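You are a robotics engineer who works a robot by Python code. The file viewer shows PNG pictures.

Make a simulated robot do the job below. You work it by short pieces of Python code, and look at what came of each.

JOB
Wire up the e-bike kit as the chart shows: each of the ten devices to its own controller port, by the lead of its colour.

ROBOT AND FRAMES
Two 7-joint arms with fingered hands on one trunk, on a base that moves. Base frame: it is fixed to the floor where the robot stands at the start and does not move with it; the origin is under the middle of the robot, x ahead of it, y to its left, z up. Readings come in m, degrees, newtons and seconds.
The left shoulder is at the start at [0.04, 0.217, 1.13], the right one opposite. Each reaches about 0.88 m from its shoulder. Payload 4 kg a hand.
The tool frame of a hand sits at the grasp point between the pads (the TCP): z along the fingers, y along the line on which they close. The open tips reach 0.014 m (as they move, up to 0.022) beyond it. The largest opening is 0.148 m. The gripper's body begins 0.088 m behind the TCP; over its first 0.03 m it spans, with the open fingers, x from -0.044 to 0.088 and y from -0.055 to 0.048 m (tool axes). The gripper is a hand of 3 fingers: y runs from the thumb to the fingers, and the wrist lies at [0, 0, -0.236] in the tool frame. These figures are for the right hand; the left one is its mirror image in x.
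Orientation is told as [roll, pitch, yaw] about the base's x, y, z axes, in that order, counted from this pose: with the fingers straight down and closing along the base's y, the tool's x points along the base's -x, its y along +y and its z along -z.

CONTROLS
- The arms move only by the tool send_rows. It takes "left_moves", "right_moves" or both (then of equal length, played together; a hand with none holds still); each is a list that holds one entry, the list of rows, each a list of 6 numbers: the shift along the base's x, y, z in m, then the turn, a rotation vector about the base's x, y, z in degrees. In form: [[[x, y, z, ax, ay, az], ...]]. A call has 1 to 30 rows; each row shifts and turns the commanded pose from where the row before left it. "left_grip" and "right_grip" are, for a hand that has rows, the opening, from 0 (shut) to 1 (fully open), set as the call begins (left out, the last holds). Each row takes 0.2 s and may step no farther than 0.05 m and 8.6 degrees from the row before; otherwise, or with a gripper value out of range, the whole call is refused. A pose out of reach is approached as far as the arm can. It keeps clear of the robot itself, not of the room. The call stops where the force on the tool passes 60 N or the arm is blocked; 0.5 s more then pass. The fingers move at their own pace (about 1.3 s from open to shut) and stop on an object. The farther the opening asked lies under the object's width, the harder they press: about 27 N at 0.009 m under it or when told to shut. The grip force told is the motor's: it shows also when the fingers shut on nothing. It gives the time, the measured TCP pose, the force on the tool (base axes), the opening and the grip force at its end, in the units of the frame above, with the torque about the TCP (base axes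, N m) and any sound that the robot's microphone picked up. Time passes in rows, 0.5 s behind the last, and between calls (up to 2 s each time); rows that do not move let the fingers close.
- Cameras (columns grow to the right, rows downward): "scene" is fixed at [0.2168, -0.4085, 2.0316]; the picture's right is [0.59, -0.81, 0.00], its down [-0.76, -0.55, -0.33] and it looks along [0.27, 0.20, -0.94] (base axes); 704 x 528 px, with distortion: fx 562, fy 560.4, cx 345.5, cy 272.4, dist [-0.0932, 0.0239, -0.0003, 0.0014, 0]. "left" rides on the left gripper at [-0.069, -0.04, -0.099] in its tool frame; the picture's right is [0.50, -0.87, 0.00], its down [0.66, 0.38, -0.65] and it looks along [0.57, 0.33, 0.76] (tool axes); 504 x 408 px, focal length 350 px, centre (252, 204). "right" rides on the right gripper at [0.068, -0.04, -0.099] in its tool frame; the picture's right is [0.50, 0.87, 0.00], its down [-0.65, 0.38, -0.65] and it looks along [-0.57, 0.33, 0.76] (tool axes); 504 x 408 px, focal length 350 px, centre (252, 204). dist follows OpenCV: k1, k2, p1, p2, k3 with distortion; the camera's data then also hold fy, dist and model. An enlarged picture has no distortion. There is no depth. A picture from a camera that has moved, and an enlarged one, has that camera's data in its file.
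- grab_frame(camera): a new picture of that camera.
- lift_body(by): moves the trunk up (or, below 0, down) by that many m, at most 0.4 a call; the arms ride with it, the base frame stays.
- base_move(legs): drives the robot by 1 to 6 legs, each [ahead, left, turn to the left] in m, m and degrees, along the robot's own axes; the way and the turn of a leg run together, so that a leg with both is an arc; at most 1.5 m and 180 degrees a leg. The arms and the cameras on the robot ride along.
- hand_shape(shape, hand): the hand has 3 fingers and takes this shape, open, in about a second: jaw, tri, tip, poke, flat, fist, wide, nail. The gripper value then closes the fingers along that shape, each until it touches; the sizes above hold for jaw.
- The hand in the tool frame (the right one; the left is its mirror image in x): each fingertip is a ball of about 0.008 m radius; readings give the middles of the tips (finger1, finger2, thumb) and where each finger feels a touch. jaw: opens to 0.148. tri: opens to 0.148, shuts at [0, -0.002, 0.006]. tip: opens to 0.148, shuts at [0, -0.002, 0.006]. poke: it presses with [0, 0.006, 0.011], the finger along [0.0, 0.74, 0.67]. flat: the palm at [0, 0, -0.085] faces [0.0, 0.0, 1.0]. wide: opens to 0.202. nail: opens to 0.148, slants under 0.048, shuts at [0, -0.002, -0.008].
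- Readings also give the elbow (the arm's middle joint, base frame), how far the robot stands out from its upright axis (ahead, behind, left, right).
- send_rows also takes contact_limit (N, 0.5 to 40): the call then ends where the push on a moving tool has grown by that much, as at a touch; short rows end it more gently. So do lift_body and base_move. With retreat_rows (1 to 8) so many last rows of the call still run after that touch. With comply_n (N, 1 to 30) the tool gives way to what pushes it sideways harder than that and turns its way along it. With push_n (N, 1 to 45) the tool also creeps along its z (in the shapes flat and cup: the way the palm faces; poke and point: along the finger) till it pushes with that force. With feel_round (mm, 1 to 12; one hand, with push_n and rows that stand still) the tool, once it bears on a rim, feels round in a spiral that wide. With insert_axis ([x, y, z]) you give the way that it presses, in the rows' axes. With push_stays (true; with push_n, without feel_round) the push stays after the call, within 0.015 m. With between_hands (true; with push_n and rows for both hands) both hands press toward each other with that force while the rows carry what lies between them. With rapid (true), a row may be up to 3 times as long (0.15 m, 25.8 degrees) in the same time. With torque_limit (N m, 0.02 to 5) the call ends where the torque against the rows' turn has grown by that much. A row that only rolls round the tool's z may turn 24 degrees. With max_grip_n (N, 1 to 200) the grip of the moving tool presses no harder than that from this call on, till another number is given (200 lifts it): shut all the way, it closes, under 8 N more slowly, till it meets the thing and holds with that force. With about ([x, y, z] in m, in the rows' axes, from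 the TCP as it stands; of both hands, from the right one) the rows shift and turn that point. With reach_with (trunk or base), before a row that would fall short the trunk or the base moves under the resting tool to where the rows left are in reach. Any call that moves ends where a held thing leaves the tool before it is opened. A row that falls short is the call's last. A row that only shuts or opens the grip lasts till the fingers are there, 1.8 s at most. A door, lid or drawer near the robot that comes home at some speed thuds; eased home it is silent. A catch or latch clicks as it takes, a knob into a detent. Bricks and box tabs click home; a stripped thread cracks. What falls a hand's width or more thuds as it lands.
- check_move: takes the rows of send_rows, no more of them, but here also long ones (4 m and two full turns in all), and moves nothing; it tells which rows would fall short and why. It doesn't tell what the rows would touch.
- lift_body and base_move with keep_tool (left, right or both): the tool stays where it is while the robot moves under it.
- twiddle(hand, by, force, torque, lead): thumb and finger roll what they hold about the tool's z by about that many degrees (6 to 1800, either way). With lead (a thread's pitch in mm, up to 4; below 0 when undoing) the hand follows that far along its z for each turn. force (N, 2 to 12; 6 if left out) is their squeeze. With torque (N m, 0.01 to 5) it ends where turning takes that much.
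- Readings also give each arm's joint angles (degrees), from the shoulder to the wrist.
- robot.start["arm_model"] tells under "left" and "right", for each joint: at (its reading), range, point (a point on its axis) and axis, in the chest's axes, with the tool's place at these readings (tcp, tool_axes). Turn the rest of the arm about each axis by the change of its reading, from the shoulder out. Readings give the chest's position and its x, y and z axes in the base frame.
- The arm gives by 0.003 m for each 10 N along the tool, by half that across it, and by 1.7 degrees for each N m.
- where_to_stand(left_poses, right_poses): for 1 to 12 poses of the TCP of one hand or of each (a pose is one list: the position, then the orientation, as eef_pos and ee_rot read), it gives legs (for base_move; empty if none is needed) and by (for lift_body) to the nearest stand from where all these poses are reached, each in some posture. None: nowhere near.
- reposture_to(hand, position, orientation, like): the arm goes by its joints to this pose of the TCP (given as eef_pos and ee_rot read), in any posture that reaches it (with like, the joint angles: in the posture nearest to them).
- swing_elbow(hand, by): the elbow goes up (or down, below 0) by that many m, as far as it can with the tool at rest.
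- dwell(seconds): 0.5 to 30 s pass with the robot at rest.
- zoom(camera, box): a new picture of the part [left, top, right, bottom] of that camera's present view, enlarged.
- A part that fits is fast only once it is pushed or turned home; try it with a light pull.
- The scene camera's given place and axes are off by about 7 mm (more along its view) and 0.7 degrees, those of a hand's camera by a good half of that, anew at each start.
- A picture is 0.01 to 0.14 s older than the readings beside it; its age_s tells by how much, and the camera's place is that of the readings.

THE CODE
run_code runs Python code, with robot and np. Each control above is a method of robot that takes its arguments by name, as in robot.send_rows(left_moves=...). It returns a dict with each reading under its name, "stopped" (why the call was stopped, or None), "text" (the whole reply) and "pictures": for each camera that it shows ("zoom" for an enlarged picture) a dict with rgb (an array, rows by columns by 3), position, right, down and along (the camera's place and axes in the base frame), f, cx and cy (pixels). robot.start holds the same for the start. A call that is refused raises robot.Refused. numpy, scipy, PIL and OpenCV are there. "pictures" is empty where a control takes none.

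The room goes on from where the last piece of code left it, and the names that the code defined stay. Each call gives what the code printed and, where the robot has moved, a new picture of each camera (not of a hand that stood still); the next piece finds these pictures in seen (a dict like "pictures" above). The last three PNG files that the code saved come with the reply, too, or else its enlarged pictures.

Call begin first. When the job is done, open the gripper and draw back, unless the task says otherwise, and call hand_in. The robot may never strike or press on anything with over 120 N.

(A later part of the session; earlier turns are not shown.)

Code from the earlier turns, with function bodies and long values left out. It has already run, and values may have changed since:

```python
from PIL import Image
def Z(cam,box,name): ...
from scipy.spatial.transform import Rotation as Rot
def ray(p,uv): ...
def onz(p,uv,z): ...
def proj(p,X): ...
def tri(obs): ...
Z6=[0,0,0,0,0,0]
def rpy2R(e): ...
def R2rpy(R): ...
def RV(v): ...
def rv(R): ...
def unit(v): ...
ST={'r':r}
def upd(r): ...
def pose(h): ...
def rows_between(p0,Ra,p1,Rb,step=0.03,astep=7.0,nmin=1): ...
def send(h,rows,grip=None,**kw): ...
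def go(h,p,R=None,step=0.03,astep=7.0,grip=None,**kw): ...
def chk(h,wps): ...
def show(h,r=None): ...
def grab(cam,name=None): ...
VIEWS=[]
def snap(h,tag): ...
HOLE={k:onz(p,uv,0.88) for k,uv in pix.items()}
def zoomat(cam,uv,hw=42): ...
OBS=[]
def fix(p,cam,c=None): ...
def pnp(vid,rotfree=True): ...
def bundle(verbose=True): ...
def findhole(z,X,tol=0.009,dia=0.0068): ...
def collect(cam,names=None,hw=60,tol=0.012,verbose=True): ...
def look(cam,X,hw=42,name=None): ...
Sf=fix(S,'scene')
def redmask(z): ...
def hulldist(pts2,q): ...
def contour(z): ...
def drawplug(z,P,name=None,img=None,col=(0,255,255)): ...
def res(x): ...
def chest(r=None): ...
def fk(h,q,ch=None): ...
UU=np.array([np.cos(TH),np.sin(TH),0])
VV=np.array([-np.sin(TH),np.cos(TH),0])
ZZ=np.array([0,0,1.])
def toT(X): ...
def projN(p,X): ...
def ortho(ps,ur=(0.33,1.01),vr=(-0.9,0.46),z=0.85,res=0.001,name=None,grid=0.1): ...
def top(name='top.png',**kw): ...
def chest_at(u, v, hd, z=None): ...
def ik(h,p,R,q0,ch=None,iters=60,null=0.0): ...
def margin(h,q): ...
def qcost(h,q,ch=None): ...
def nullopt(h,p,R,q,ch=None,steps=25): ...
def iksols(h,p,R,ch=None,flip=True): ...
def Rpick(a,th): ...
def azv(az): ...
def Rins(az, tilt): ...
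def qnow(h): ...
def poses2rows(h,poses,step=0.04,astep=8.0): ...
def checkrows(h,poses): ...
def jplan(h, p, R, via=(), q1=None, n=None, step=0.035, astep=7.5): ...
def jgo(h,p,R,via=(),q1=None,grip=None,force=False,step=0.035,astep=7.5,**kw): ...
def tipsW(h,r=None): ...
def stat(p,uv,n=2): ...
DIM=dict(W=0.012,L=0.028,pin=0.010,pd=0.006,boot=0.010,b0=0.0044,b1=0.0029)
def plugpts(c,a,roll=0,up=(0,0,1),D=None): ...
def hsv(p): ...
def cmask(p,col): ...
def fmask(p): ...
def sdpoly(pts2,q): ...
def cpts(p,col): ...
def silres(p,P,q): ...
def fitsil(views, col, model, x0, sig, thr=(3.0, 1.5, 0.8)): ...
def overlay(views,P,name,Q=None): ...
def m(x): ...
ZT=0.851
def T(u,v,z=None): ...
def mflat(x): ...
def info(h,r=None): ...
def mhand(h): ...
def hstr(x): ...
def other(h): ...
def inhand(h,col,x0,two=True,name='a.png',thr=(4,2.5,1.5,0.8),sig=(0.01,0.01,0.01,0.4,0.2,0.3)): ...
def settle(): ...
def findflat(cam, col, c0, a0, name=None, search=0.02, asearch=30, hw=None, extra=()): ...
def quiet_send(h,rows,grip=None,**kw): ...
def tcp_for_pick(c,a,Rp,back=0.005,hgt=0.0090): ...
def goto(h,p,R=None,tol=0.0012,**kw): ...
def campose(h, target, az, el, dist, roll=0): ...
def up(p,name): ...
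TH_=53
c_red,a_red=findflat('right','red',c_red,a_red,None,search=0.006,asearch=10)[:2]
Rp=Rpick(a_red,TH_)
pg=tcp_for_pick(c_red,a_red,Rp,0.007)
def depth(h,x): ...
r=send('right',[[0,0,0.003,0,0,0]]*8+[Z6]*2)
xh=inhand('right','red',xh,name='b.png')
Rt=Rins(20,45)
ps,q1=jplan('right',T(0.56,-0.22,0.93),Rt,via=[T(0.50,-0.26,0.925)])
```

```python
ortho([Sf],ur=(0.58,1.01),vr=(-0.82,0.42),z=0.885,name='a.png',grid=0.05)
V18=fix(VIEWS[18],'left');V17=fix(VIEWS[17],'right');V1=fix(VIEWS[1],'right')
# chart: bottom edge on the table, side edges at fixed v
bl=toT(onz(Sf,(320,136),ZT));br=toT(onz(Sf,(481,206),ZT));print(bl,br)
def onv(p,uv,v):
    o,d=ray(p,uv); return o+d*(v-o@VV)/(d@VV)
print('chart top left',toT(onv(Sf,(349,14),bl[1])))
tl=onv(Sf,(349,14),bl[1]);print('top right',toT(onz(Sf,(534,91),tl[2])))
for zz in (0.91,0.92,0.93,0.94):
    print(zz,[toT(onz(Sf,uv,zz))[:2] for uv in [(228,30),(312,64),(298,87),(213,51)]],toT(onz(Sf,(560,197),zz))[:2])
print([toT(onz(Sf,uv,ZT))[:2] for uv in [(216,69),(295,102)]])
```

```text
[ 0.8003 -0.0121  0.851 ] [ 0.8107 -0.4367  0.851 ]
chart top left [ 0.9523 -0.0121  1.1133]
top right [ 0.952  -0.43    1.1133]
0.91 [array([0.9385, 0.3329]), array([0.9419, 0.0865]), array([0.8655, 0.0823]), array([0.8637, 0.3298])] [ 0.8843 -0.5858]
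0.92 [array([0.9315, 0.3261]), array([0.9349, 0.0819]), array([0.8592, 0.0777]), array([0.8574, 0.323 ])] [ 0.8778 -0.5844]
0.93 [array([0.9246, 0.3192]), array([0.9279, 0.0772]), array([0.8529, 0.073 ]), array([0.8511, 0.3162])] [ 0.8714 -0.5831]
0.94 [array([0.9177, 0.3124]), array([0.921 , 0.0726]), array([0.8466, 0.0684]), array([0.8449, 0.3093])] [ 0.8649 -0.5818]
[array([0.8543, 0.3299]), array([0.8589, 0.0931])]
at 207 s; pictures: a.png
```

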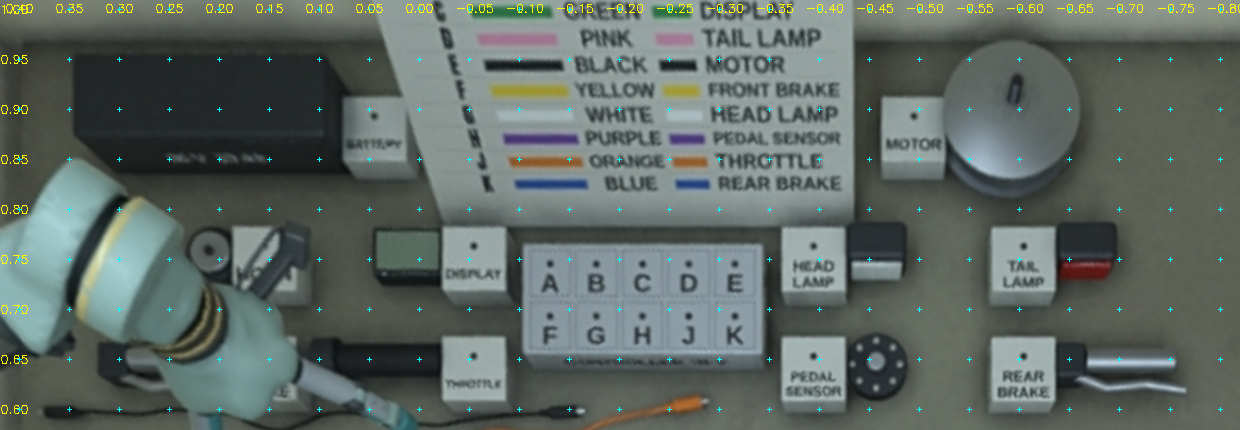

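```python
BOX={'ctrl':(0.652,0.763,-0.344,-0.104,0.891),'batt':(0.853,0.937,0.077,0.328,0.926),
 'thr_g':(0.622,0.662,-0.022,0.115,0.885),'disp_g':(0.728,0.778,-0.022,0.047,0.870),'horn_g':(0.728,0.778,0.187,0.235,0.885),
 'front_g':(0.60,0.665,0.187,0.33,0.885),'head_g':(0.728,0.78,-0.487,-0.425,0.885),'ped_g':(0.61,0.675,-0.49,-0.425,0.868),
 'tail_g':(0.728,0.78,-0.697,-0.635,0.885),'rear_g':(0.61,0.665,-0.77,-0.635,0.885)}
DEV=['battery','horn','display','tail','motor','front','head','pedal','throttle','rear']
for k in DEV:
    u,v,z_=toT(HOLE[k]); BOX[k]=(u-0.043,u+0.019,v-0.031,v+0.031,0.885)
PLUGGED={}
def sdbox(X,b):
    d=np.c_[np.maximum(b[0]-X[:,0],X[:,0]-b[1]),np.maximum(b[2]-X[:,1],X[:,1]-b[3]),X[:,2]-b[4]]
    return np.linalg.norm(np.maximum(d,0),axis=1)+np.minimum(d.max(1),0)
def sdcyl(X,u,v,r,z):
    d=np.c_[np.hypot(X[:,0]-u,X[:,1]-v)-r,X[:,2]-z]; return np.linalg.norm(np.maximum(d,0),axis=1)+np.minimum(d.max(1),0)
def worldsd(Xw,skip=()):
    X=np.c_[Xw@UU,Xw@VV,Xw[:,2]]; D={}
    D['table']=sdbox(X,(0.36,0.99,-0.87,0.425,ZT))
    for k,b in BOX.items(): D[k]=sdbox(X,b)
    D['motor_c']=sdcyl(X,0.884,-0.588,0.064,0.912); D['axle']=sdcyl(X,0.884,-0.588,0.006,0.945)
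    s=(X[:,0]-0.803)*0.494+(X[:,2]-ZT)*0.869; n=-(X[:,0]-0.803)*0.869+(X[:,2]-ZT)*0.494
    d=np.c_[s-0.302,np.maximum(-0.434-X[:,1],X[:,1]+0.011),np.abs(n+0.004)-0.004]
    D['chart']=np.linalg.norm(np.maximum(d,0),axis=1)+np.minimum(d.max(1),0)
    D['lwall']=0.432-X[:,1]; D['bwall']=1.0-X[:,0]
    for k in PLUGGED:
        u,v,z_=toT(HOLE[k]); D['plug_'+k]=sdcyl(X,u,v,0.007,z_+0.042)
    return {k:v for k,v in D.items() if k not in skip}
def handsph(h,r=0.012):
    sx=1 if h=='right' else -1; out=[];nm=[]
    for f,an in (('f1',30),('f2',150),('th',270)):
        d=np.array([np.cos(np.radians(an)),np.sin(np.radians(an)),0]); k=(r-0.012)
        J=[(r,0.006,0.0085),(0.030+k*0.85,-0.011,0.0105),(0.040+k*0.55,-0.040,0.0115),(0.036,-0.085,0.012)]
        for i,(a_,b_) in enumerate(zip(J[:-1],J[1:])):
            for t in (0,0.5):
                v=np.array(a_)*(1-t)+np.array(b_)*t; out.append(np.r_[d*v[0]+[0,0,v[1]],v[2]]);nm.append(f+str(i+t))
    for n_,s in dict(body=(0,0,-0.125,0.05),body2=(0,0,-0.175,0.045),wrist=(0,0,-0.236,0.062),cam=(0.076*sx,-0.044,-0.110,0.022),stalk=(0.055*sx,-0.032,-0.135,0.012)).items(): out.append(s);nm.append(n_)
    return np.array(out),nm
def clear(h,p,R,r=0.012,skip=(),n=1):
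    Sp,nm=handsph(h,r); X=Sp[:,:3]@R.T+p; D=worldsd(X,skip)
    L=sorted([(float((d-Sp[:,3]).min()),k,nm[int((d-Sp[:,3]).argmin())]) for k,d in D.items()])
    return [(round(a*1000,1),b,c) for a,b,c in L[:n]]
def azth(R):
    # inverse of Rpick(azv(az),th) for tools whose x axis is level
    x=toT(R[:,0]); az=np.degrees(np.arctan2(x[1],x[0]))+90; a=azv(az)
    return az,np.degrees(np.arctan2(R[:,2]@a,-R[2,2]))
def Rat(az,th): return Rpick(azv(az),th)
def opath(h,wps,step=0.03,astep=7.0):
    # wps: (position, az, th); az is unwrapped against the present one
    p0,Ra=pose(h); a0,t0=azth(Ra); dres=rv(Ra@Rat(a0,t0).T); a0+=360*np.round((wps[0][1]-a0)/360) if abs(wps[0][1]-a0)>270 else 0; out=[]
    for i,(p,a1,t1) in enumerate(wps):
        n=int(max(1,np.ceil(np.linalg.norm(p-p0)/step),np.ceil((np.hypot(a1-a0,t1-t0)+np.linalg.norm(dres))/astep)))
        for s in np.arange(1,n+1)/n: out.append((p0+(p-p0)*s,RV(dres*(1-s))@Rat(a0+(a1-a0)*s,t0+(t1-t0)*s)))
        p0,a0,t0,dres=p,a1,t1,np.zeros(3)
    return out
def runpath(h,ps,r=0.012,minclear=4,grip=None,force=False,skip=(),**kw):
    cl=min(clear(h,p,R,r,skip)[0] for p,R in ps); ok,txt=checkrows(h,ps)
    if cl[0]<minclear or not ok:
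        print('PATH REFUSED',cl,txt)
        if not force: return False
    rr=send(h,poses2rows(h,ps,0.048,8.5),grip,**kw)
    if rr['stopped']: return False
    settle(); pp,RR=pose(h); p,R=ps[-1]
    if np.linalg.norm(pp-p)>0.005 or np.linalg.norm(rv(RR@R.T))>1.5: print('path end off',pp-p,rv(RR@R.T)); return False
    return True
print(azth(pose('right')[1]),clear('right',*pose('right'),n=3))
for az in (180,200,220):
    ps=opath('right',[(T(0.47,-0.275,0.91),100,40),(T(0.56,-0.22,0.93),az,-45)]); print(az,len(ps),min(clear('right',p,R)[0] for p,R in ps),checkrows('right',ps))
```

```text
(np.float64(95.4), np.float64(52.70004206661062)) [(20.7, 'table', 'f10'), (110.0, 'pedal', 'cam'), (130.8, 'ped_g', 'body')]
180 19 (31.3, 'table', 'f10') (True, 'every row is in reach')
200 21 (31.3, 'table', 'f10') (True, 'every row is in reach')
220 24 (31.3, 'table', 'f10') (True, 'every row is in reach')
at 207 s; pictures: scene
```

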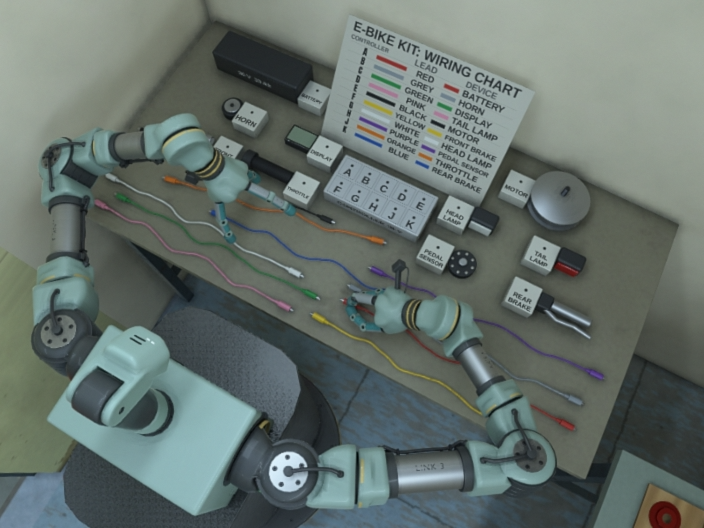

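```python
print(runpath('right',opath('right',[(T(0.47,-0.275,0.905),100,40),(T(0.51,-0.25,0.915),150,0)])));show('right');info('right')
xh=inhand('right','red',xh,name='a.png');depth('right',xh)
up(grab('left'),'b.png')
```

```text
True
right pos [0.5394, -0.1772, 0.9157] rot [-0.1, 0.0, -111.9] F [-0.21, -0.11, -0.17] gap 0.0102 gf 14.7 q [113.2, 25.8, -116.0, 110.3, -98.2, 81.7, -96.8] elb [0.4805, -0.4364, 1.2462]
right_fingertips: [[0.0104, 0.0024, 0.0041], [-0.0097, 0.0018, 0.004], [-0.0001, -0.0042, 0.0003]]
right_touch: [[0.0062, 0.0033, 0.009], [-0.006, 0.0039, 0.0094], -]
c(mm) [ 3.4 -1.2  9.5] th 55.6 side -5.4 roll -4 err 0.2 [65, 58]
tips rel plug: axial -6.4, off-axis 0.3 touch [array([-2.3, -3.3]), array([-2.3, -3.4])]
at 211 s; pictures: scene, right, a.png, b.png
```

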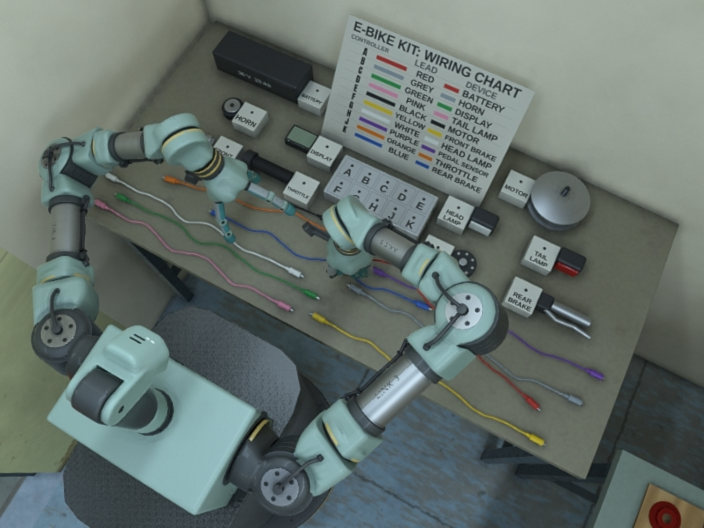

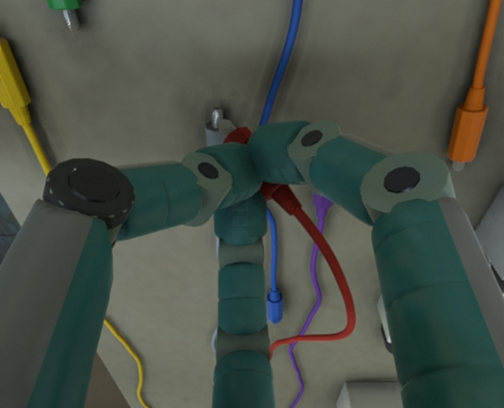

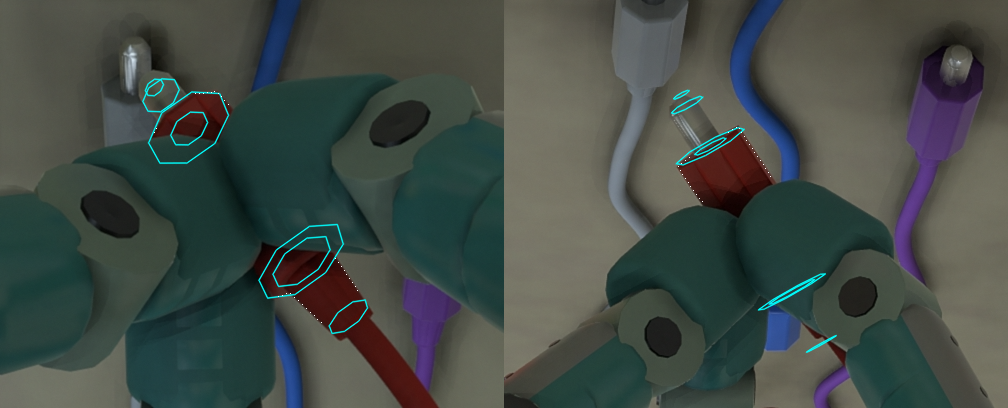

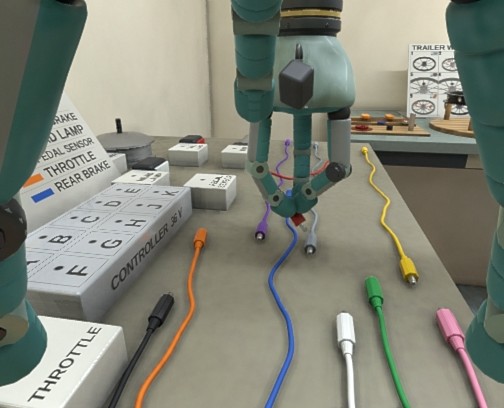

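```python
x0=np.array([-0.0009,0.0027,0.015,np.radians(43.3),np.radians(4.6),0])
settle();m=mhand('right');c=m(x0)[0]
v1=look('right',c,90);v2=look('left',c,42)
overlay([v1,v2],plugpts(*m(x0)),'a.png')
x,e,n,Q=fitsil([v1],'red',m,x0,(0.01,0.01,0.01,0.4,0.2,0.3),(1.5,0.8));print(hstr(x),e,n)
overlay([v1,v2],plugpts(*m(x)),'b.png')
x,e,n,Q=fitsil([v1,v2],'red',m,x,(0.01,0.01,0.01,0.4,0.2,0.3),(2,1.5,0.8));print(hstr(x),e,n)
overlay([v1,v2],plugpts(*m(x)),'c.png',Q)
```

```text
c(mm) [-0.2  1.3 15. ] th 31.3 side 9.6 roll -2 0.14742696847619136 [94]
c(mm) [ 0.4  0.7 13.7] th 31.0 side 9.2 roll 5 0.19643998413217856 [91, 52]
at 212 s; pictures: scene, a.png, b.png, c.png
```

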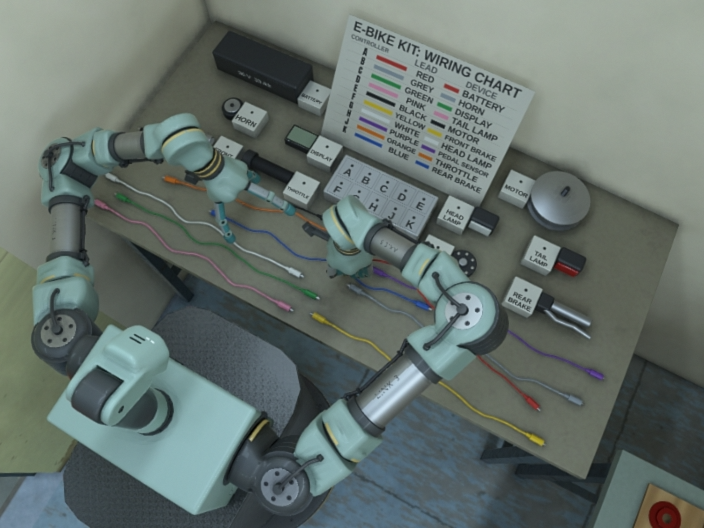

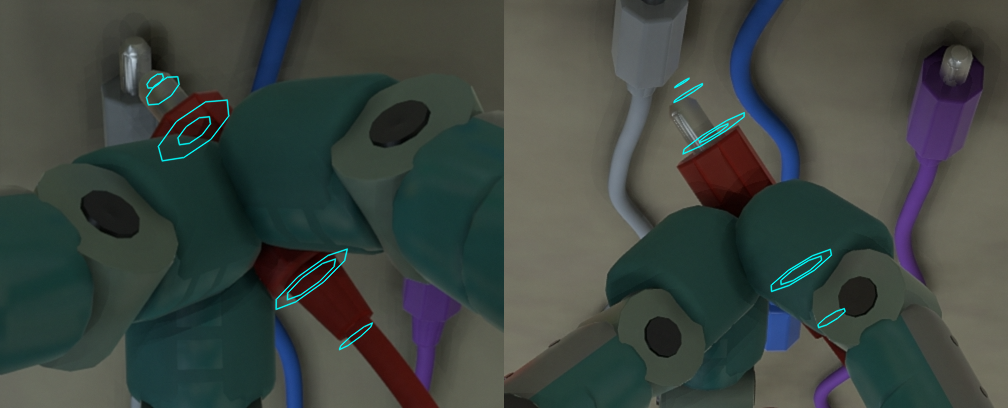

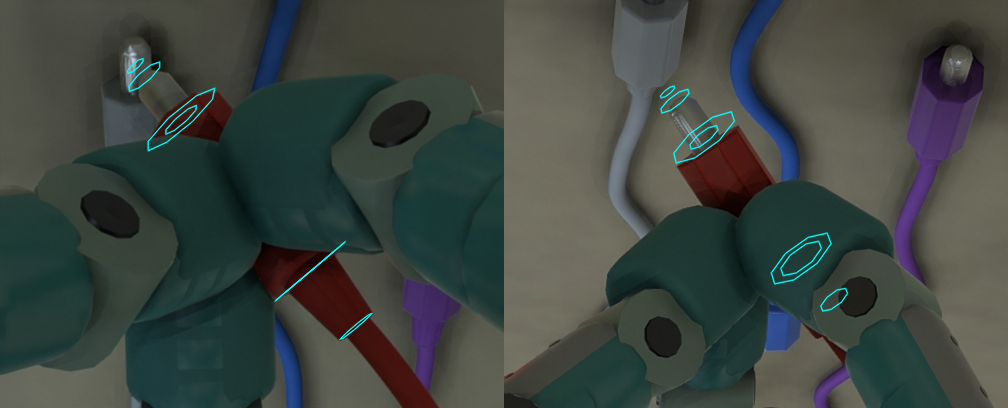

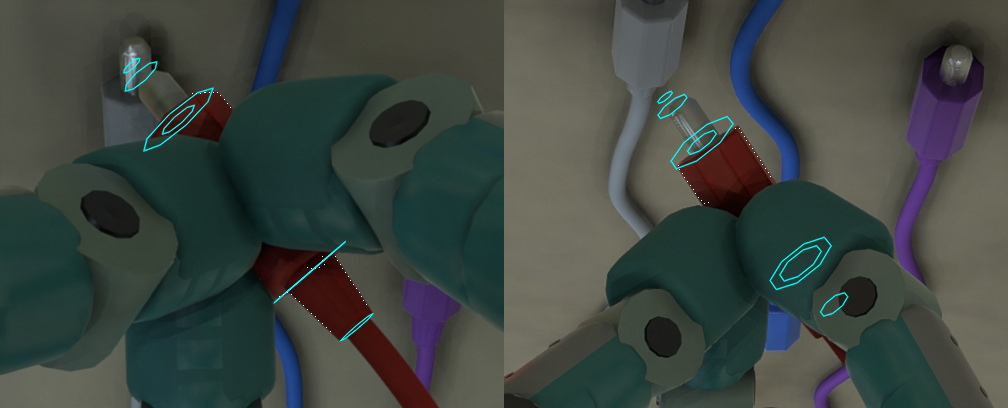

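```python
Sn=fix(grab('scene'),'scene')
for zz in (0.9,0.93,0.96):
    print(zz,[onz(Sf,uv,zz)[:2].round(3) for uv in [(107,302),(133,297),(152,302),(215,350),(222,365),(222,392)]])
print('edge',[toT(onz(Sf,uv,ZT))[:2] for uv in [(75,208),(180,265),(480,428),(585,478)]], 'base',toT(ST['r']['chest position']))
tg=HOLE['A']+[0,0,0.015]
for az,el,d in [(-90,20,0.3),(-90,25,0.33),(-100,25,0.33),(-80,22,0.33),(-100,30,0.36)]:
    p,R=campose('left',tg,az,el,d); print(az,el,d,toT(p),clear('left',p,R,0.082,n=2),[(c,q.round(0)) for c,q in iksols('left',p,R)[:1]])
for az in (170,180,195,210):
    p,R=HOLE['A']+[0,0,0.03],Rat(az,-42); print(az,clear('right',p,R,n=2),[(c,q.round(0)) for c,q in iksols('right',p,R)[:2]])
```

```text
0.9 [array([0.175, 0.203]), array([0.218, 0.164]), array([0.234, 0.123]), array([ 0.236, -0.054]), array([ 0.221, -0.086]), array([ 0.179, -0.121])]
0.93 [array([0.176, 0.186]), array([0.218, 0.149]), array([0.234, 0.108]), array([ 0.235, -0.064]), array([ 0.221, -0.095]), array([ 0.18 , -0.129])]
0.96 [array([0.177, 0.17 ]), array([0.218, 0.133]), array([0.233, 0.094]), array([ 0.235, -0.073]), array([ 0.221, -0.103]), array([ 0.181, -0.137])]
edge [array([0.3562, 0.4137]), array([0.3559, 0.1043]), array([ 0.3477, -0.6392]), array([ 0.3554, -0.8708])] base [ 0.0649 -0.1453  1.1229]
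-90 20 0.3 [0.7424 0.034  0.9583] [(28.6, 'batt', 'th1'), (40.3, 'thr_g', 'f20')] [(np.float64(4.7), array([  89.,   12.,  -45.,   17.,  117., -122., -103.]))]
-90 25 0.33 [0.7424 0.056  0.9852] [(46.1, 'batt', 'th0'), (69.8, 'thr_g', 'f20')] []
-100 25 0.33 [0.775  0.0533 0.9852] [(29.2, 'batt', 'th0'), (70.1, 'battery', 'th0')] []
-80 22 0.33 [0.7092 0.0569 0.9753] [(57.6, 'thr_g', 'f20'), (62.0, 'horn', 'th0')] [(np.float64(0.0), array([ 107.,   31., -117.,   56.,  -68.,   84.,   31.]))]
-100 30 0.36 [0.7782 0.0713 1.0163] [(63.3, 'batt', 'th0'), (101.5, 'chart', 'th0')] []
170 [(7.4, 'ctrl', 'th1'), (38.2, 'display', 'th1')] [(np.float64(0.2), array([  96.,    2., -106.,   74.,   83.,  -86.,  117.])), (np.float64(0.9), array([ 100.,    1., -112.,   74., -142.,   81., -109.]))]
180 [(7.4, 'ctrl', 'th1'), (42.4, 'display', 'f10')] [(np.float64(0.0), array([ 104.,    4., -119.,   79., -135.,   68., -108.])), (np.float64(0.0), array([ 103.,    4., -118.,   79.,   82.,  -68.,  108.]))]
195 [(7.4, 'ctrl', 'th1'), (41.1, 'display', 'f10')] [(np.float64(0.0), array([ 104.,    9., -120.,   82., -130.,   54., -117.])), (np.float64(0.0), array([ 104.,    9., -119.,   82.,   78.,  -54.,   91.]))]
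210 [(7.4, 'ctrl', 'th1'), (40.4, 'display', 'f10')] [(np.float64(0.0), array([ 105.,   13., -121.,   81.,   83.,  -39.,   65.])), (np.float64(0.0), array([ 104.,   13., -121.,   81., -118.,   39., -135.]))]
at 212 s; pictures: none, as the robot has not moved
```

```python
def safe_jgo(h,p,R,via=(),r=0.082,minclear=15,**kw):
    ps,q1=jplan(h,p,R,via)
    return runpath(h,ps,r=r,minclear=minclear,**kw)
print(safe_jgo('left',*campose('left',HOLE['A']+[0,0,0.02],-80,22,0.33)));show('left')
ps=opath('right',[(T(0.60,-0.20,0.955),175,-25),(T(0.743,-0.1316,0.955),190,-42)],step=0.02)
print(runpath('right',ps));show('right');info('right')
xh=inhand('right','red',[0,0.002,0.0135,np.radians(45),0,0],name='a.png',sig=(0.002,0.004,0.004,0.3,0.08,0.1),thr=(2.5,1.5,0.8));depth('right',xh)
up(grab('left'),'b.png')
```

```text
True
left pos [0.6954, 0.1563, 0.9808] rot [14.0, 22.9, 140.6] F [0.1, -0.02, 0.23] gap 0.1476 gf 0.2 q [90.7, 32.6, -74.7, 56.1, -110.3, 106.6, 31.0] elb [0.3884, 0.2965, 1.137]
True
right pos [0.7535, -0.0255, 0.9557] rot [41.9, 0.0, -72.0] F [-0.05, 0.25, -0.26] gap 0.0101 gf 14.9 q [109.4, 6.8, -120.1, 82.3, -126.9, 58.2, -115.1] elb [0.4962, -0.3163, 1.2325]
right_fingertips: [[0.0104, 0.0024, 0.0041], [-0.0099, 0.001, 0.0042], [-0.0001, -0.0042, 0.0003]]
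right_touch: [[0.0067, 0.0033, 0.0092], [-0.0065, 0.0019, 0.0081], -]
c(mm) [ 1.6  2.  13.1] th 44.6 side 2.3 roll -4 err 0.16 [65, 160]
tips rel plug: axial -6.1, off-axis 6.6 touch [array([-3.3,  2.5]), array([-3.9,  3.7])]
at 219 s; pictures: scene, right, left, a.png, b.png
```

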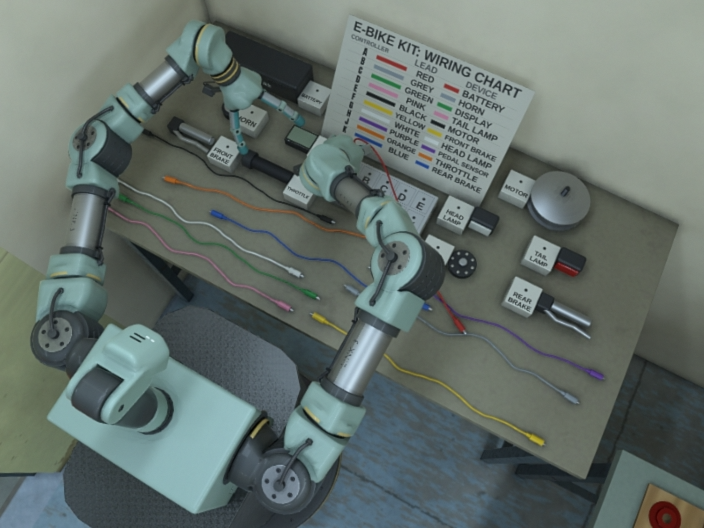

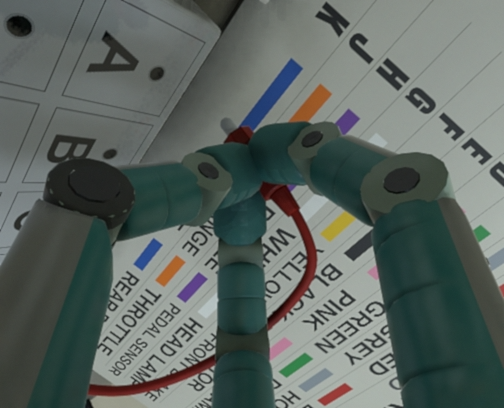

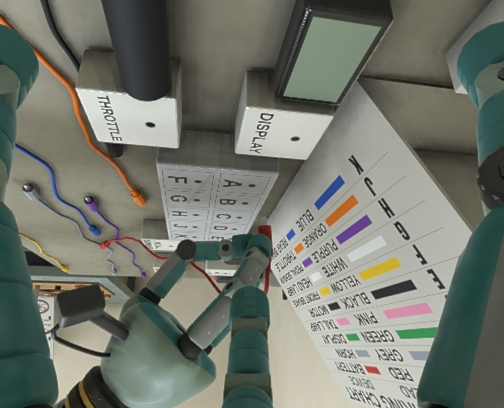

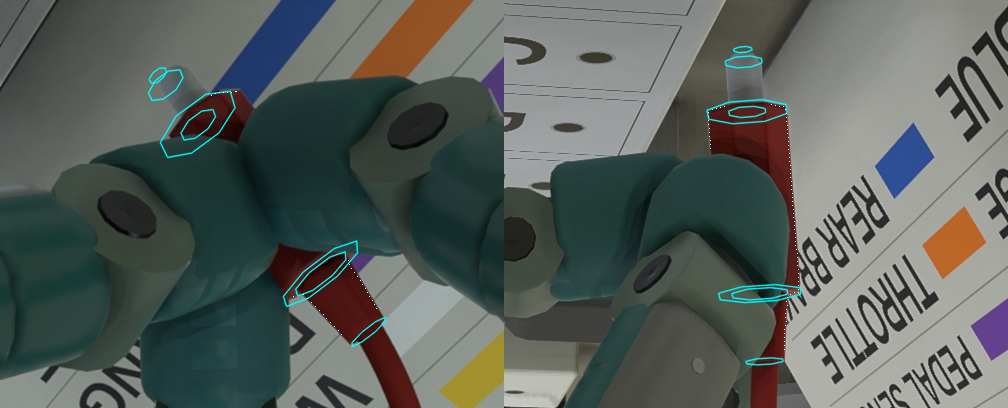

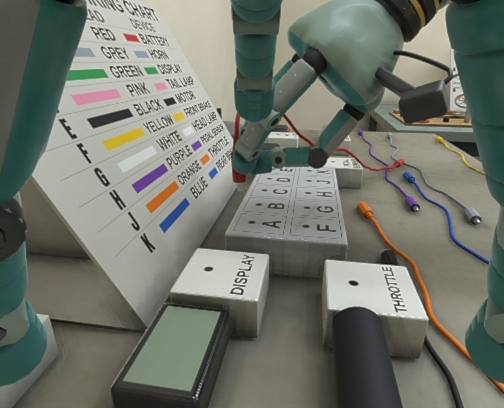

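```python
def plug_tool(x):
    a=np.array([np.sin(x[4]),-np.cos(x[4])*np.cos(x[3]),np.cos(x[4])*np.sin(x[3])]); return np.array(x[:3]),a
def align_pose(h,x,hole,above,R=None):
    p,R_=pose(h); R=R_ if R is None else R; c,a=plug_tool(x); aw=R@a
    ax=np.cross(aw,-ZZ); ang=np.arctan2(np.linalg.norm(ax),-aw[2]); R2=Rot.from_rotvec(unit(ax)*ang).as_matrix()@R
    tip=c+a*0.0235
    return np.array(hole)+ZZ*above-R2@tip,R2
def plugW(h,x):
    p,R=pose(h); c,a=plug_tool(x); return p+R@(c+a*0.0235),R@a
def holeoff(views,k):
    # offset of the hole as seen (in its plane) from where the model puts it
    out=[]
    for z in views:
        b=findhole(z,HOLE[k],0.004)
        if b is None: out.append(None); continue
        o,d=ray(z,b[1]); w=HOLE[k]-o; out.append(o+d*(w@d)-HOLE[k])
    return out
def inhand(h,col,x0,two=True,name='a.png',thr=(2.5,1.5,0.8),sig=(0.002,0.004,0.004,0.3,0.08,0.1),hole=None,extra=None):
    settle(); m=mhand(h); c,a=m(np.array(x0))[:2]; c=c+a*0.006
    vs=[look(h,c,100)]
    if two:
        o=other(h); po=fix(grab(o),o); d=(c-po['position'])@po['along']
        vs.append(look(o,c,max(42,min(90,0.04*350/d))))
    if hole:
        offs=holeoff(vs,hole); print('hole seen off',[None if o is None else np.round(toT(o)*1000,1) for o in offs])
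    x,e,n,Q=fitsil(vs,col,m,x0,sig,thr); print(hstr(x),'err',round(e,2),n)
    if hole:
        t,aw=plugW(h,x); print('tip-hole (u,v,z mm)',np.round(toT(t-HOLE[hole])*1000,1),'lean',np.round(np.degrees(toT(aw)[:2]),1))
    ST['vs']=vs
    if name:
        ims=[np.ascontiguousarray(drawplug(p,plugpts(*m(x)))[::-1,::-1]) for p in vs]
        Image.fromarray(np.hstack(ims)).save(name)
    return x
p,R=align_pose('right',xh,HOLE['A'],0.004);print(toT(p),azth(R),clear('right',p,R,0.008,n=2))
go('right',p+[0,0,0.015],R);goto('right',p,R)
xh=inhand('right','red',xh,hole='A');show('right')
```

```text
[ 0.7327 -0.1347  0.9261] (np.float64(189.92960835231167), np.float64(-45.41181706844447)) [(13.4, 'ctrl', 'th1'), (49.2, 'display', 'f10')]
hole seen off [array([-0.7,  1.6, -2.1]), array([-2.5, -0.3, -0.3])]
c(mm) [ 2.4  0.4 12. ] th 43.0 side 4.3 roll -1 err 0.2 [67, 129]
tip-hole (u,v,z mm) [-2.1  1.3  3.1] lean [-1.7  1.6]
right pos [0.7449, -0.0311, 0.9256] rot [45.6, -2.4, -72.2] F [0.14, 0.03, -0.23] gap 0.0101 gf 14.3 q [107.8, 6.6, -123.6, 88.3, -139.7, 60.0, -103.9] elb [0.5005, -0.3156, 1.2224]
at 222 s; pictures: scene, right, a.png
```

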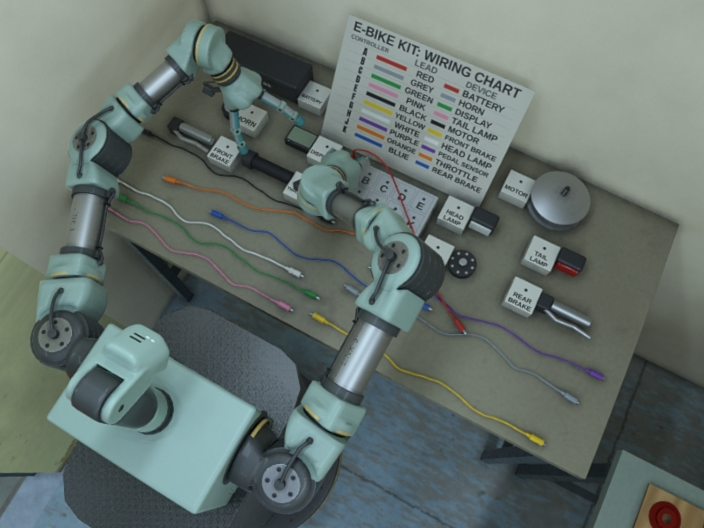

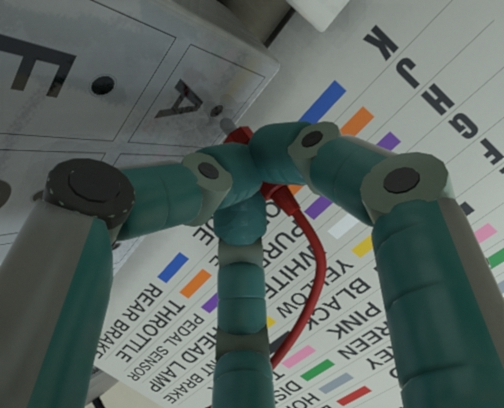

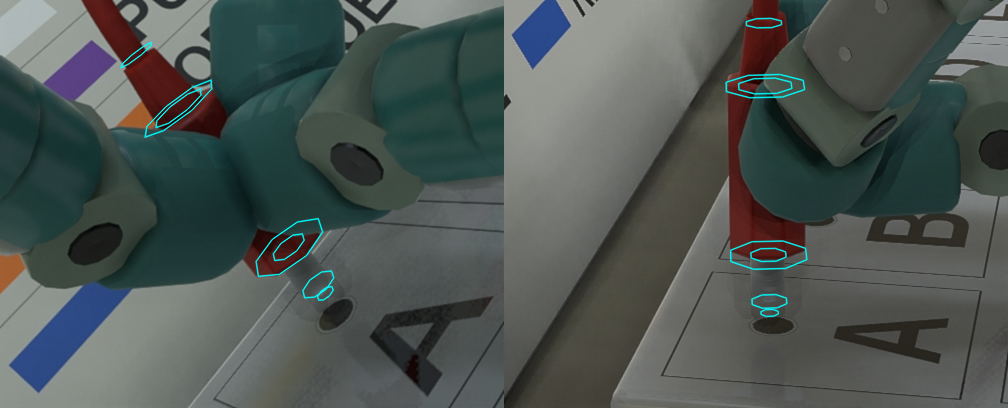

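```python
n0=len(OBS)
collect('left',tol=0.005);print(pnp(len(VIEWS)-1))
collect('right',tol=0.005)
for o in OBS[n0:]:
    z=fix(o['z'],o['cam']);oo,d=ray(z,o['uv']);w=HOLE[o['k']]-oo;print(o['cam'],o['k'],np.round(toT(oo+d*(w@d)-HOLE[o['k']])*1000,1))
del OBS[n0:]
collect('scene',hw=58,tol=0.005)
for o in OBS[n0:]:
    z=fix(o['z'],o['cam']);oo,d=ray(z,o['uv']);w=HOLE[o['k']]-oo;print(o['cam'],o['k'],np.round(toT(oo+d*(w@d)-HOLE[o['k']])*1000,1))
del OBS[n0:]
print(ST['r']['robot x, y, heading'],ST['r']['chest position'],ST['r']['chest axes'])
up(look('left',HOLE['A']+[0,0,0.008],25),'a.png');up(look('right',HOLE['A']+[0,0,0.005],45),'b.png')
```

```text
left 25 [('G', 0.92), ('F', 0.99), ('A', 1.06), ('throttle', 0.97), ('display', 1.01)]
(array([0.6619, 0.2668, 1.0358]), array([0.0016, 0.0001, 0.0004]), array([ 0.054 , -0.0836,  0.1073]), np.float64(0.18399457065874847))
right 26 [('F', 0.97), ('A', 0.93)]
left G [-2.4  0.1 -0.1]
left F [-2.4  0.1 -0.1]
left A [-2.5 -0.3 -0.3]
left throttle [-2.2  0.4  0. ]
left display [-2.2 -0.3 -0.5]
right F [-1.   1.7 -1.9]
right A [-0.7  1.6 -2.1]
scene 27 [('K', 0.96), ('H', 0.92), ('G', 0.91), ('E', 0.98), ('D', 0.97), ('C', 0.98), ('B', 1.01), ('pedal', 1.02), ('head', 1.0), ('display', 1.02), ('motor', 1.04), ('tail', 1.02), ('rear', 1.01), ('battery', 1.0), ('front', 1.0), ('horn', 1.03)]
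scene K [0.  0.1 0. ]
scene H [0.1 0.  0. ]
scene G [ 0.1 -0.2  0. ]
scene E [0.  0.1 0. ]
scene D [ 0. -0.  0.]
scene C [ 0. -0.  0.]
scene B [ 0. -0.  0.]
scene pedal [-0.   0.1 -0. ]
scene head [ 0. -0.  0.]
scene display [ 0.1 -0.1  0. ]
scene motor [ 0.1 -0.1  0. ]
scene tail [ 0. -0.  0.]
scene rear [-0.1 -0.  -0. ]
scene battery [0.1 0.1 0.1]
scene front [-0.1  0.  -0. ]
scene horn [-0.1  0.1 -0. ]
[0.0807, -0.1361, 7.7] [0.0846, -0.1339, 1.1227] [[0.991, 0.1339, -0.0055], [-0.1339, 0.991, -0.0011], [0.0053, 0.0019, 1.0]]
at 223 s; pictures: scene, a.png, b.png
```

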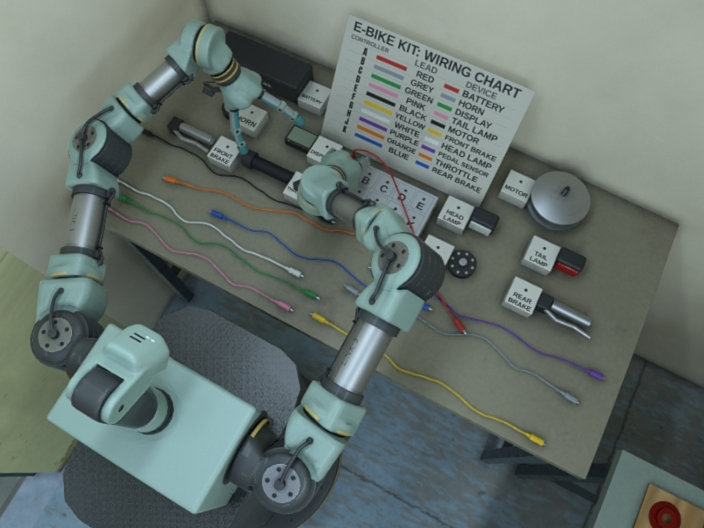

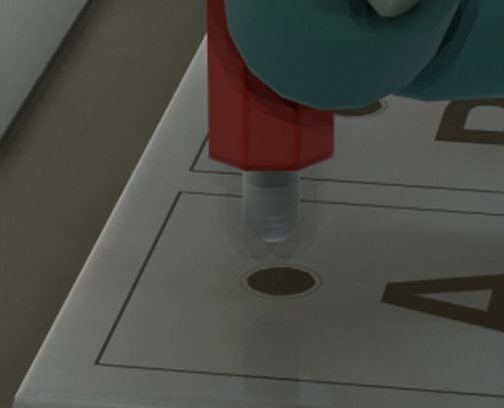

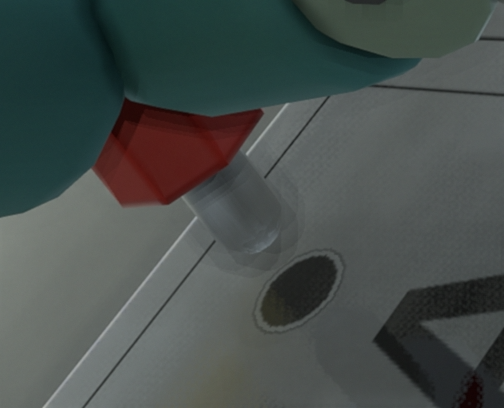

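```python
DIM['pin']=0.0095; DIM['pd']=0.0056
def mworld(x):
    # x: pin tip, lean toward u and v, roll
    a=unit(UU*np.tan(x[3])+VV*np.tan(x[4])-ZZ); return np.array(x[:3])-a*0.0235,a,np.degrees(x[5]),ST['upref'],None
def overhole(h,col,k,xh,name='a.png',cams=None,lean=0.08,quiet=False):
    settle(); t,aw=plugW(h,xh); c=t-aw*0.018
    vs=[]
    for cam in (cams or [h,other(h)]):
        p0=fix(grab(cam),cam); d=(c-p0['position'])@p0['along']
        vs.append(look(cam,c,max(30,min(100,0.042*p0['f']/d))))
    offs=holeoff(vs,k)
    for z,o in zip(vs,offs):
        if o is not None: z['position']=z['position']-o
    p,R=pose(h); ST['upref']=R@np.array([0,-np.sin(xh[3]),-np.cos(xh[3])])
    t0=t-(offs[0] if offs[0] is not None else 0); aT=toT(aw)
    x0=np.r_[t0,np.arctan2(aT[0],-aT[2]),np.arctan2(aT[1],-aT[2]),xh[5]]
    x,e,n,Q=fitsil(vs,col,mworld,x0,(0.005,0.005,0.005,lean,lean,0.15),(3.5,2.5,1.5,0.8))
    off=x[:3]-HOLE[k]; a=mworld(x)[1]
    if not quiet: print('holes seen',[o is not None for o in offs],'tip-hole (u,v,z mm)',np.round(toT(off)*1000,1),'lean',np.round(np.degrees(x[3:5]),1),'err',round(e,2),n)
    ST['vs']=vs
    if name: Image.fromarray(np.hstack([np.ascontiguousarray(drawplug(p_,plugpts(*mworld(x)))[::-1,::-1]) for p_ in vs])).save(name)
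    return off,a,e,n,offs
def correct(h,xh,off,a,above=0.003,rot=True):
    p,R=pose(h); c,at=plug_tool(xh); lever=R@(c+at*0.0235)
    ax=np.cross(a,-ZZ); dr=unit(ax)*np.degrees(np.arctan2(np.linalg.norm(ax),-a[2])) if rot else np.zeros(3)
    dp=ZZ*above-off+lever-RV(dr)@lever
    n=int(max(1,np.ceil(np.linalg.norm(dr)/5),np.ceil(np.linalg.norm(dp)/0.01)))
    return quiet_send(h,[[float(v) for v in np.r_[dp,dr]/n]]*n+[Z6])
off,a,e,n,_=overhole('right','red','A',xh,'a.png')
correct('right',xh,off,a,0.002)
xh[3:5]+=0
off,a,e,n,_=overhole('right','red','A',xh,'b.png')
```

```text
holes seen [True, True] tip-hole (u,v,z mm) [ 0.9 -1.   3.9] lean [-1.6  1.9] err 0.15 [72, 137]
holes seen [True, True] tip-hole (u,v,z mm) [-0.2  0.7  2.2] lean [-0.1  0.3] err 0.16 [71, 135]
at 225 s; pictures: scene, a.png, b.png
```

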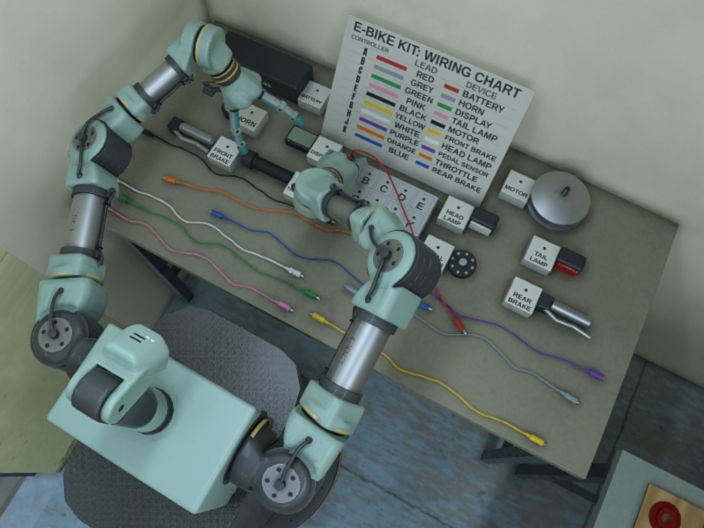

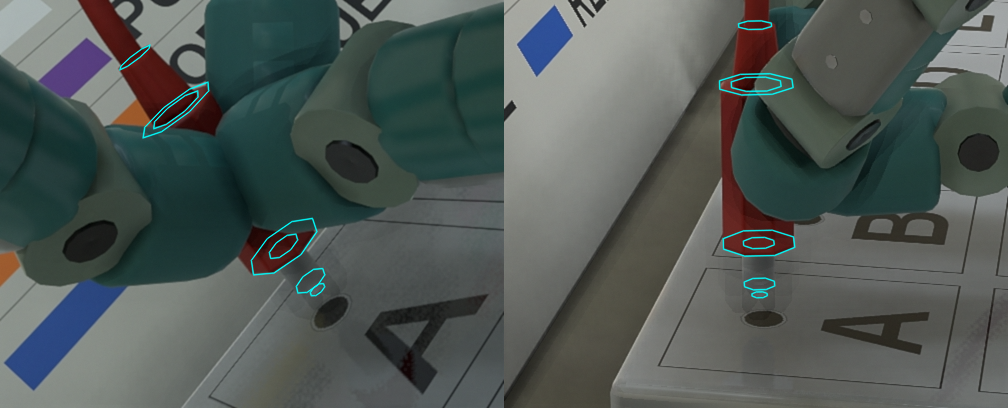

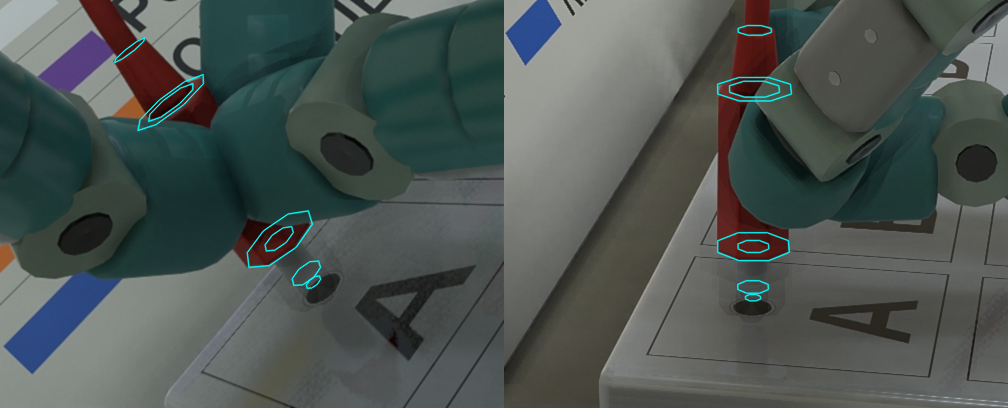

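```python
def F(h):
    r=ST['r']; return toT(r.get(h+'_mean force',r[h+'_force']))
def extra(r):
    return [l for l in r['text'].split('\n') if not l.startswith(('left','right','time_s','trunk','robot x','stands','chest'))]
quiet_send('right',[[float(v) for v in np.r_[-off[:2]*0.7,0,0,0,0]]])
z0=pose('right')[0][2]
for i in range(6):
    r=quiet_send('right',[[0,0,-0.001,0,0,0]]*2,contact_limit=3.0); ex=extra(r); settle()
    print(i,round((pose('right')[0][2]-z0)*1000,1),F('right').round(1),ST['r']['right_finger_gap'],ST['r']['right_gripper_force'],ex)
    if r['stopped'] or F('right')[2]>3: break
info('right')
up(look('left',HOLE['A']+[0,0,0.012],35),'a.png');up(look('right',HOLE['A']+[0,0,0.01],80),'b.png')
```

```text
0 -3.1 [ 0.1  0.  -0.3] 0.01 15.0 []
1 -4.2 [0.1 0.4 1.3] 0.01 15.6 []
2 -5.7 [ 0.  -0.4  3.1] 0.0099 14.8 []
right_fingertips: [[0.0102, 0.0037, 0.0042], [-0.0099, 0.001, 0.0042], [-0.0005, -0.003, 0.0004]]
right_touch: [[0.0064, 0.004, 0.0098], [-0.0063, 0.0017, 0.0085], -]
at 230 s; pictures: scene, right, a.png, b.png
```

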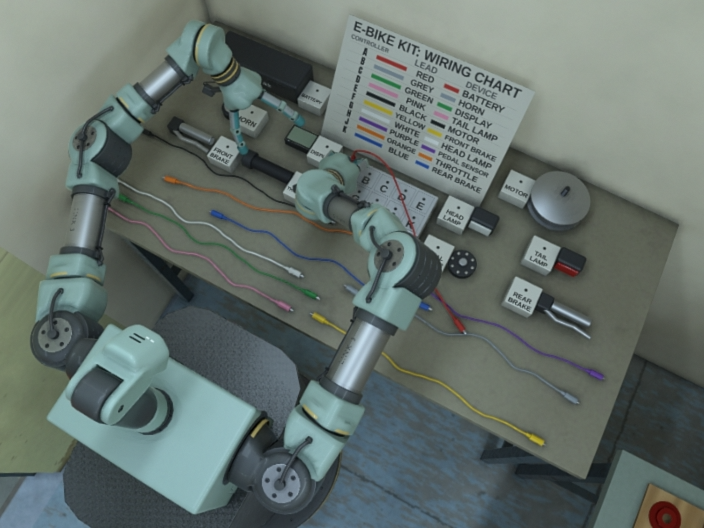

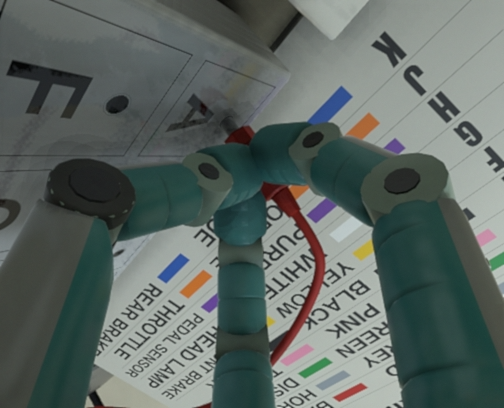

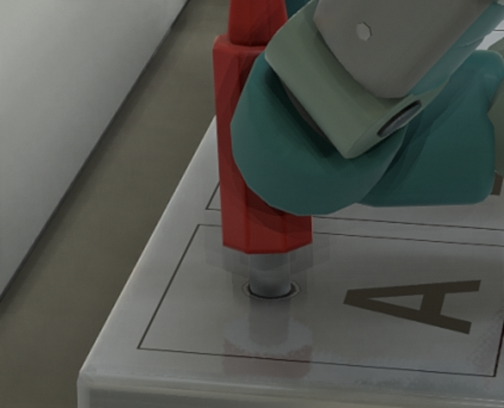

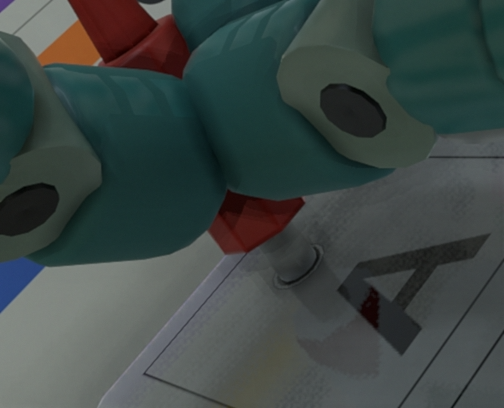

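```python
for i in range(12):
    r=quiet_send('right',[[0,0,-0.001,0,0,0]]+[Z6]*2); ex=extra(r)
    print(i,round((pose('right')[0][2]-z0)*1000,1),F('right').round(1),r['right_finger_gap'],r['right_gripper_force'],r['right_fingertips'][0],r.get('right_touch'),ex)
    if r['stopped'] or F('right')[2]>9 or ex: break
up(look('left',HOLE['A']+[0,0,0.012],35),'a.png');up(look('right',HOLE['A']+[0,0,0.01],80),'b.png')
```

```text
0 -7.4 [-0.  -0.1  4.1] 0.0099 15.1 [0.0102, 0.0037, 0.0042] [[0.0054, 0.0044, 0.0107], [-0.0054, 0.0024, 0.0089], None] []
1 -7.4 [-0.5 -0.5  2.1] 0.0099 15.0 [0.0102, 0.0037, 0.0042] [[0.0063, 0.0038, 0.0105], [-0.0058, 0.0022, 0.0091], None] ['stopped in row 2 (right hand): the held thing left the tool; the commanded pose is now the measured one']
at 231 s; pictures: scene, a.png, b.png
```

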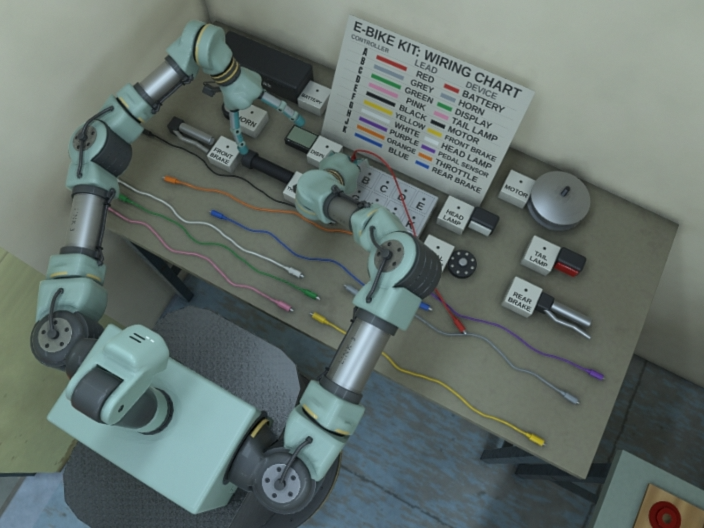

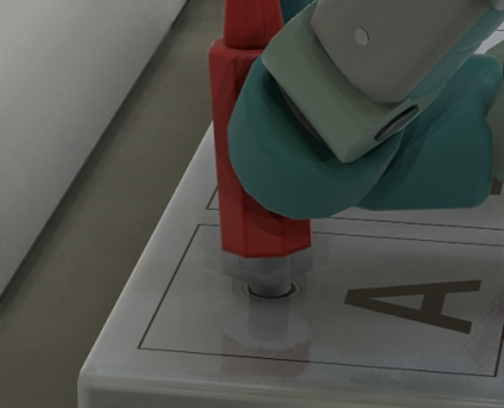

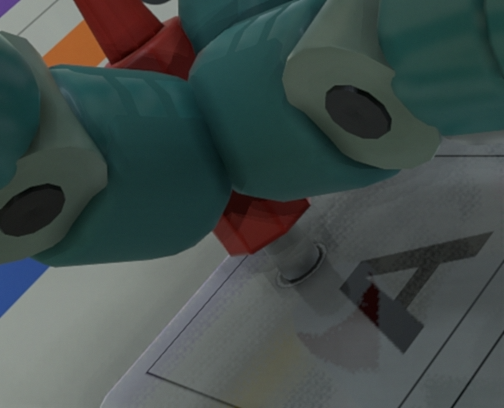

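```python
r=quiet_send('right',[Z6]*6,grip=0.09);print(extra(r));show('right');info('right')
up(look('left',HOLE['A']+[0,0,0.015],40),'a.png');up(look('right',HOLE['A']+[0,0,0.015],90),'b.png')
```

```text
[]
right pos [0.7449, -0.0328, 0.9171] rot [47.0, -4.1, -72.1] F [0.03, -0.25, 0.58] gap 0.0138 gf 0.0 q [107.2, 5.7, -125.0, 89.0, -143.7, 61.3, -101.6] elb [0.5, -0.3119, 1.2139]
right_fingertips: [[0.0133, 0.0074, 0.0063], [-0.0123, 0.0063, 0.007], [0.0005, -0.0151, 0.0066]]
at 233 s; pictures: scene, right, a.png, b.png
```

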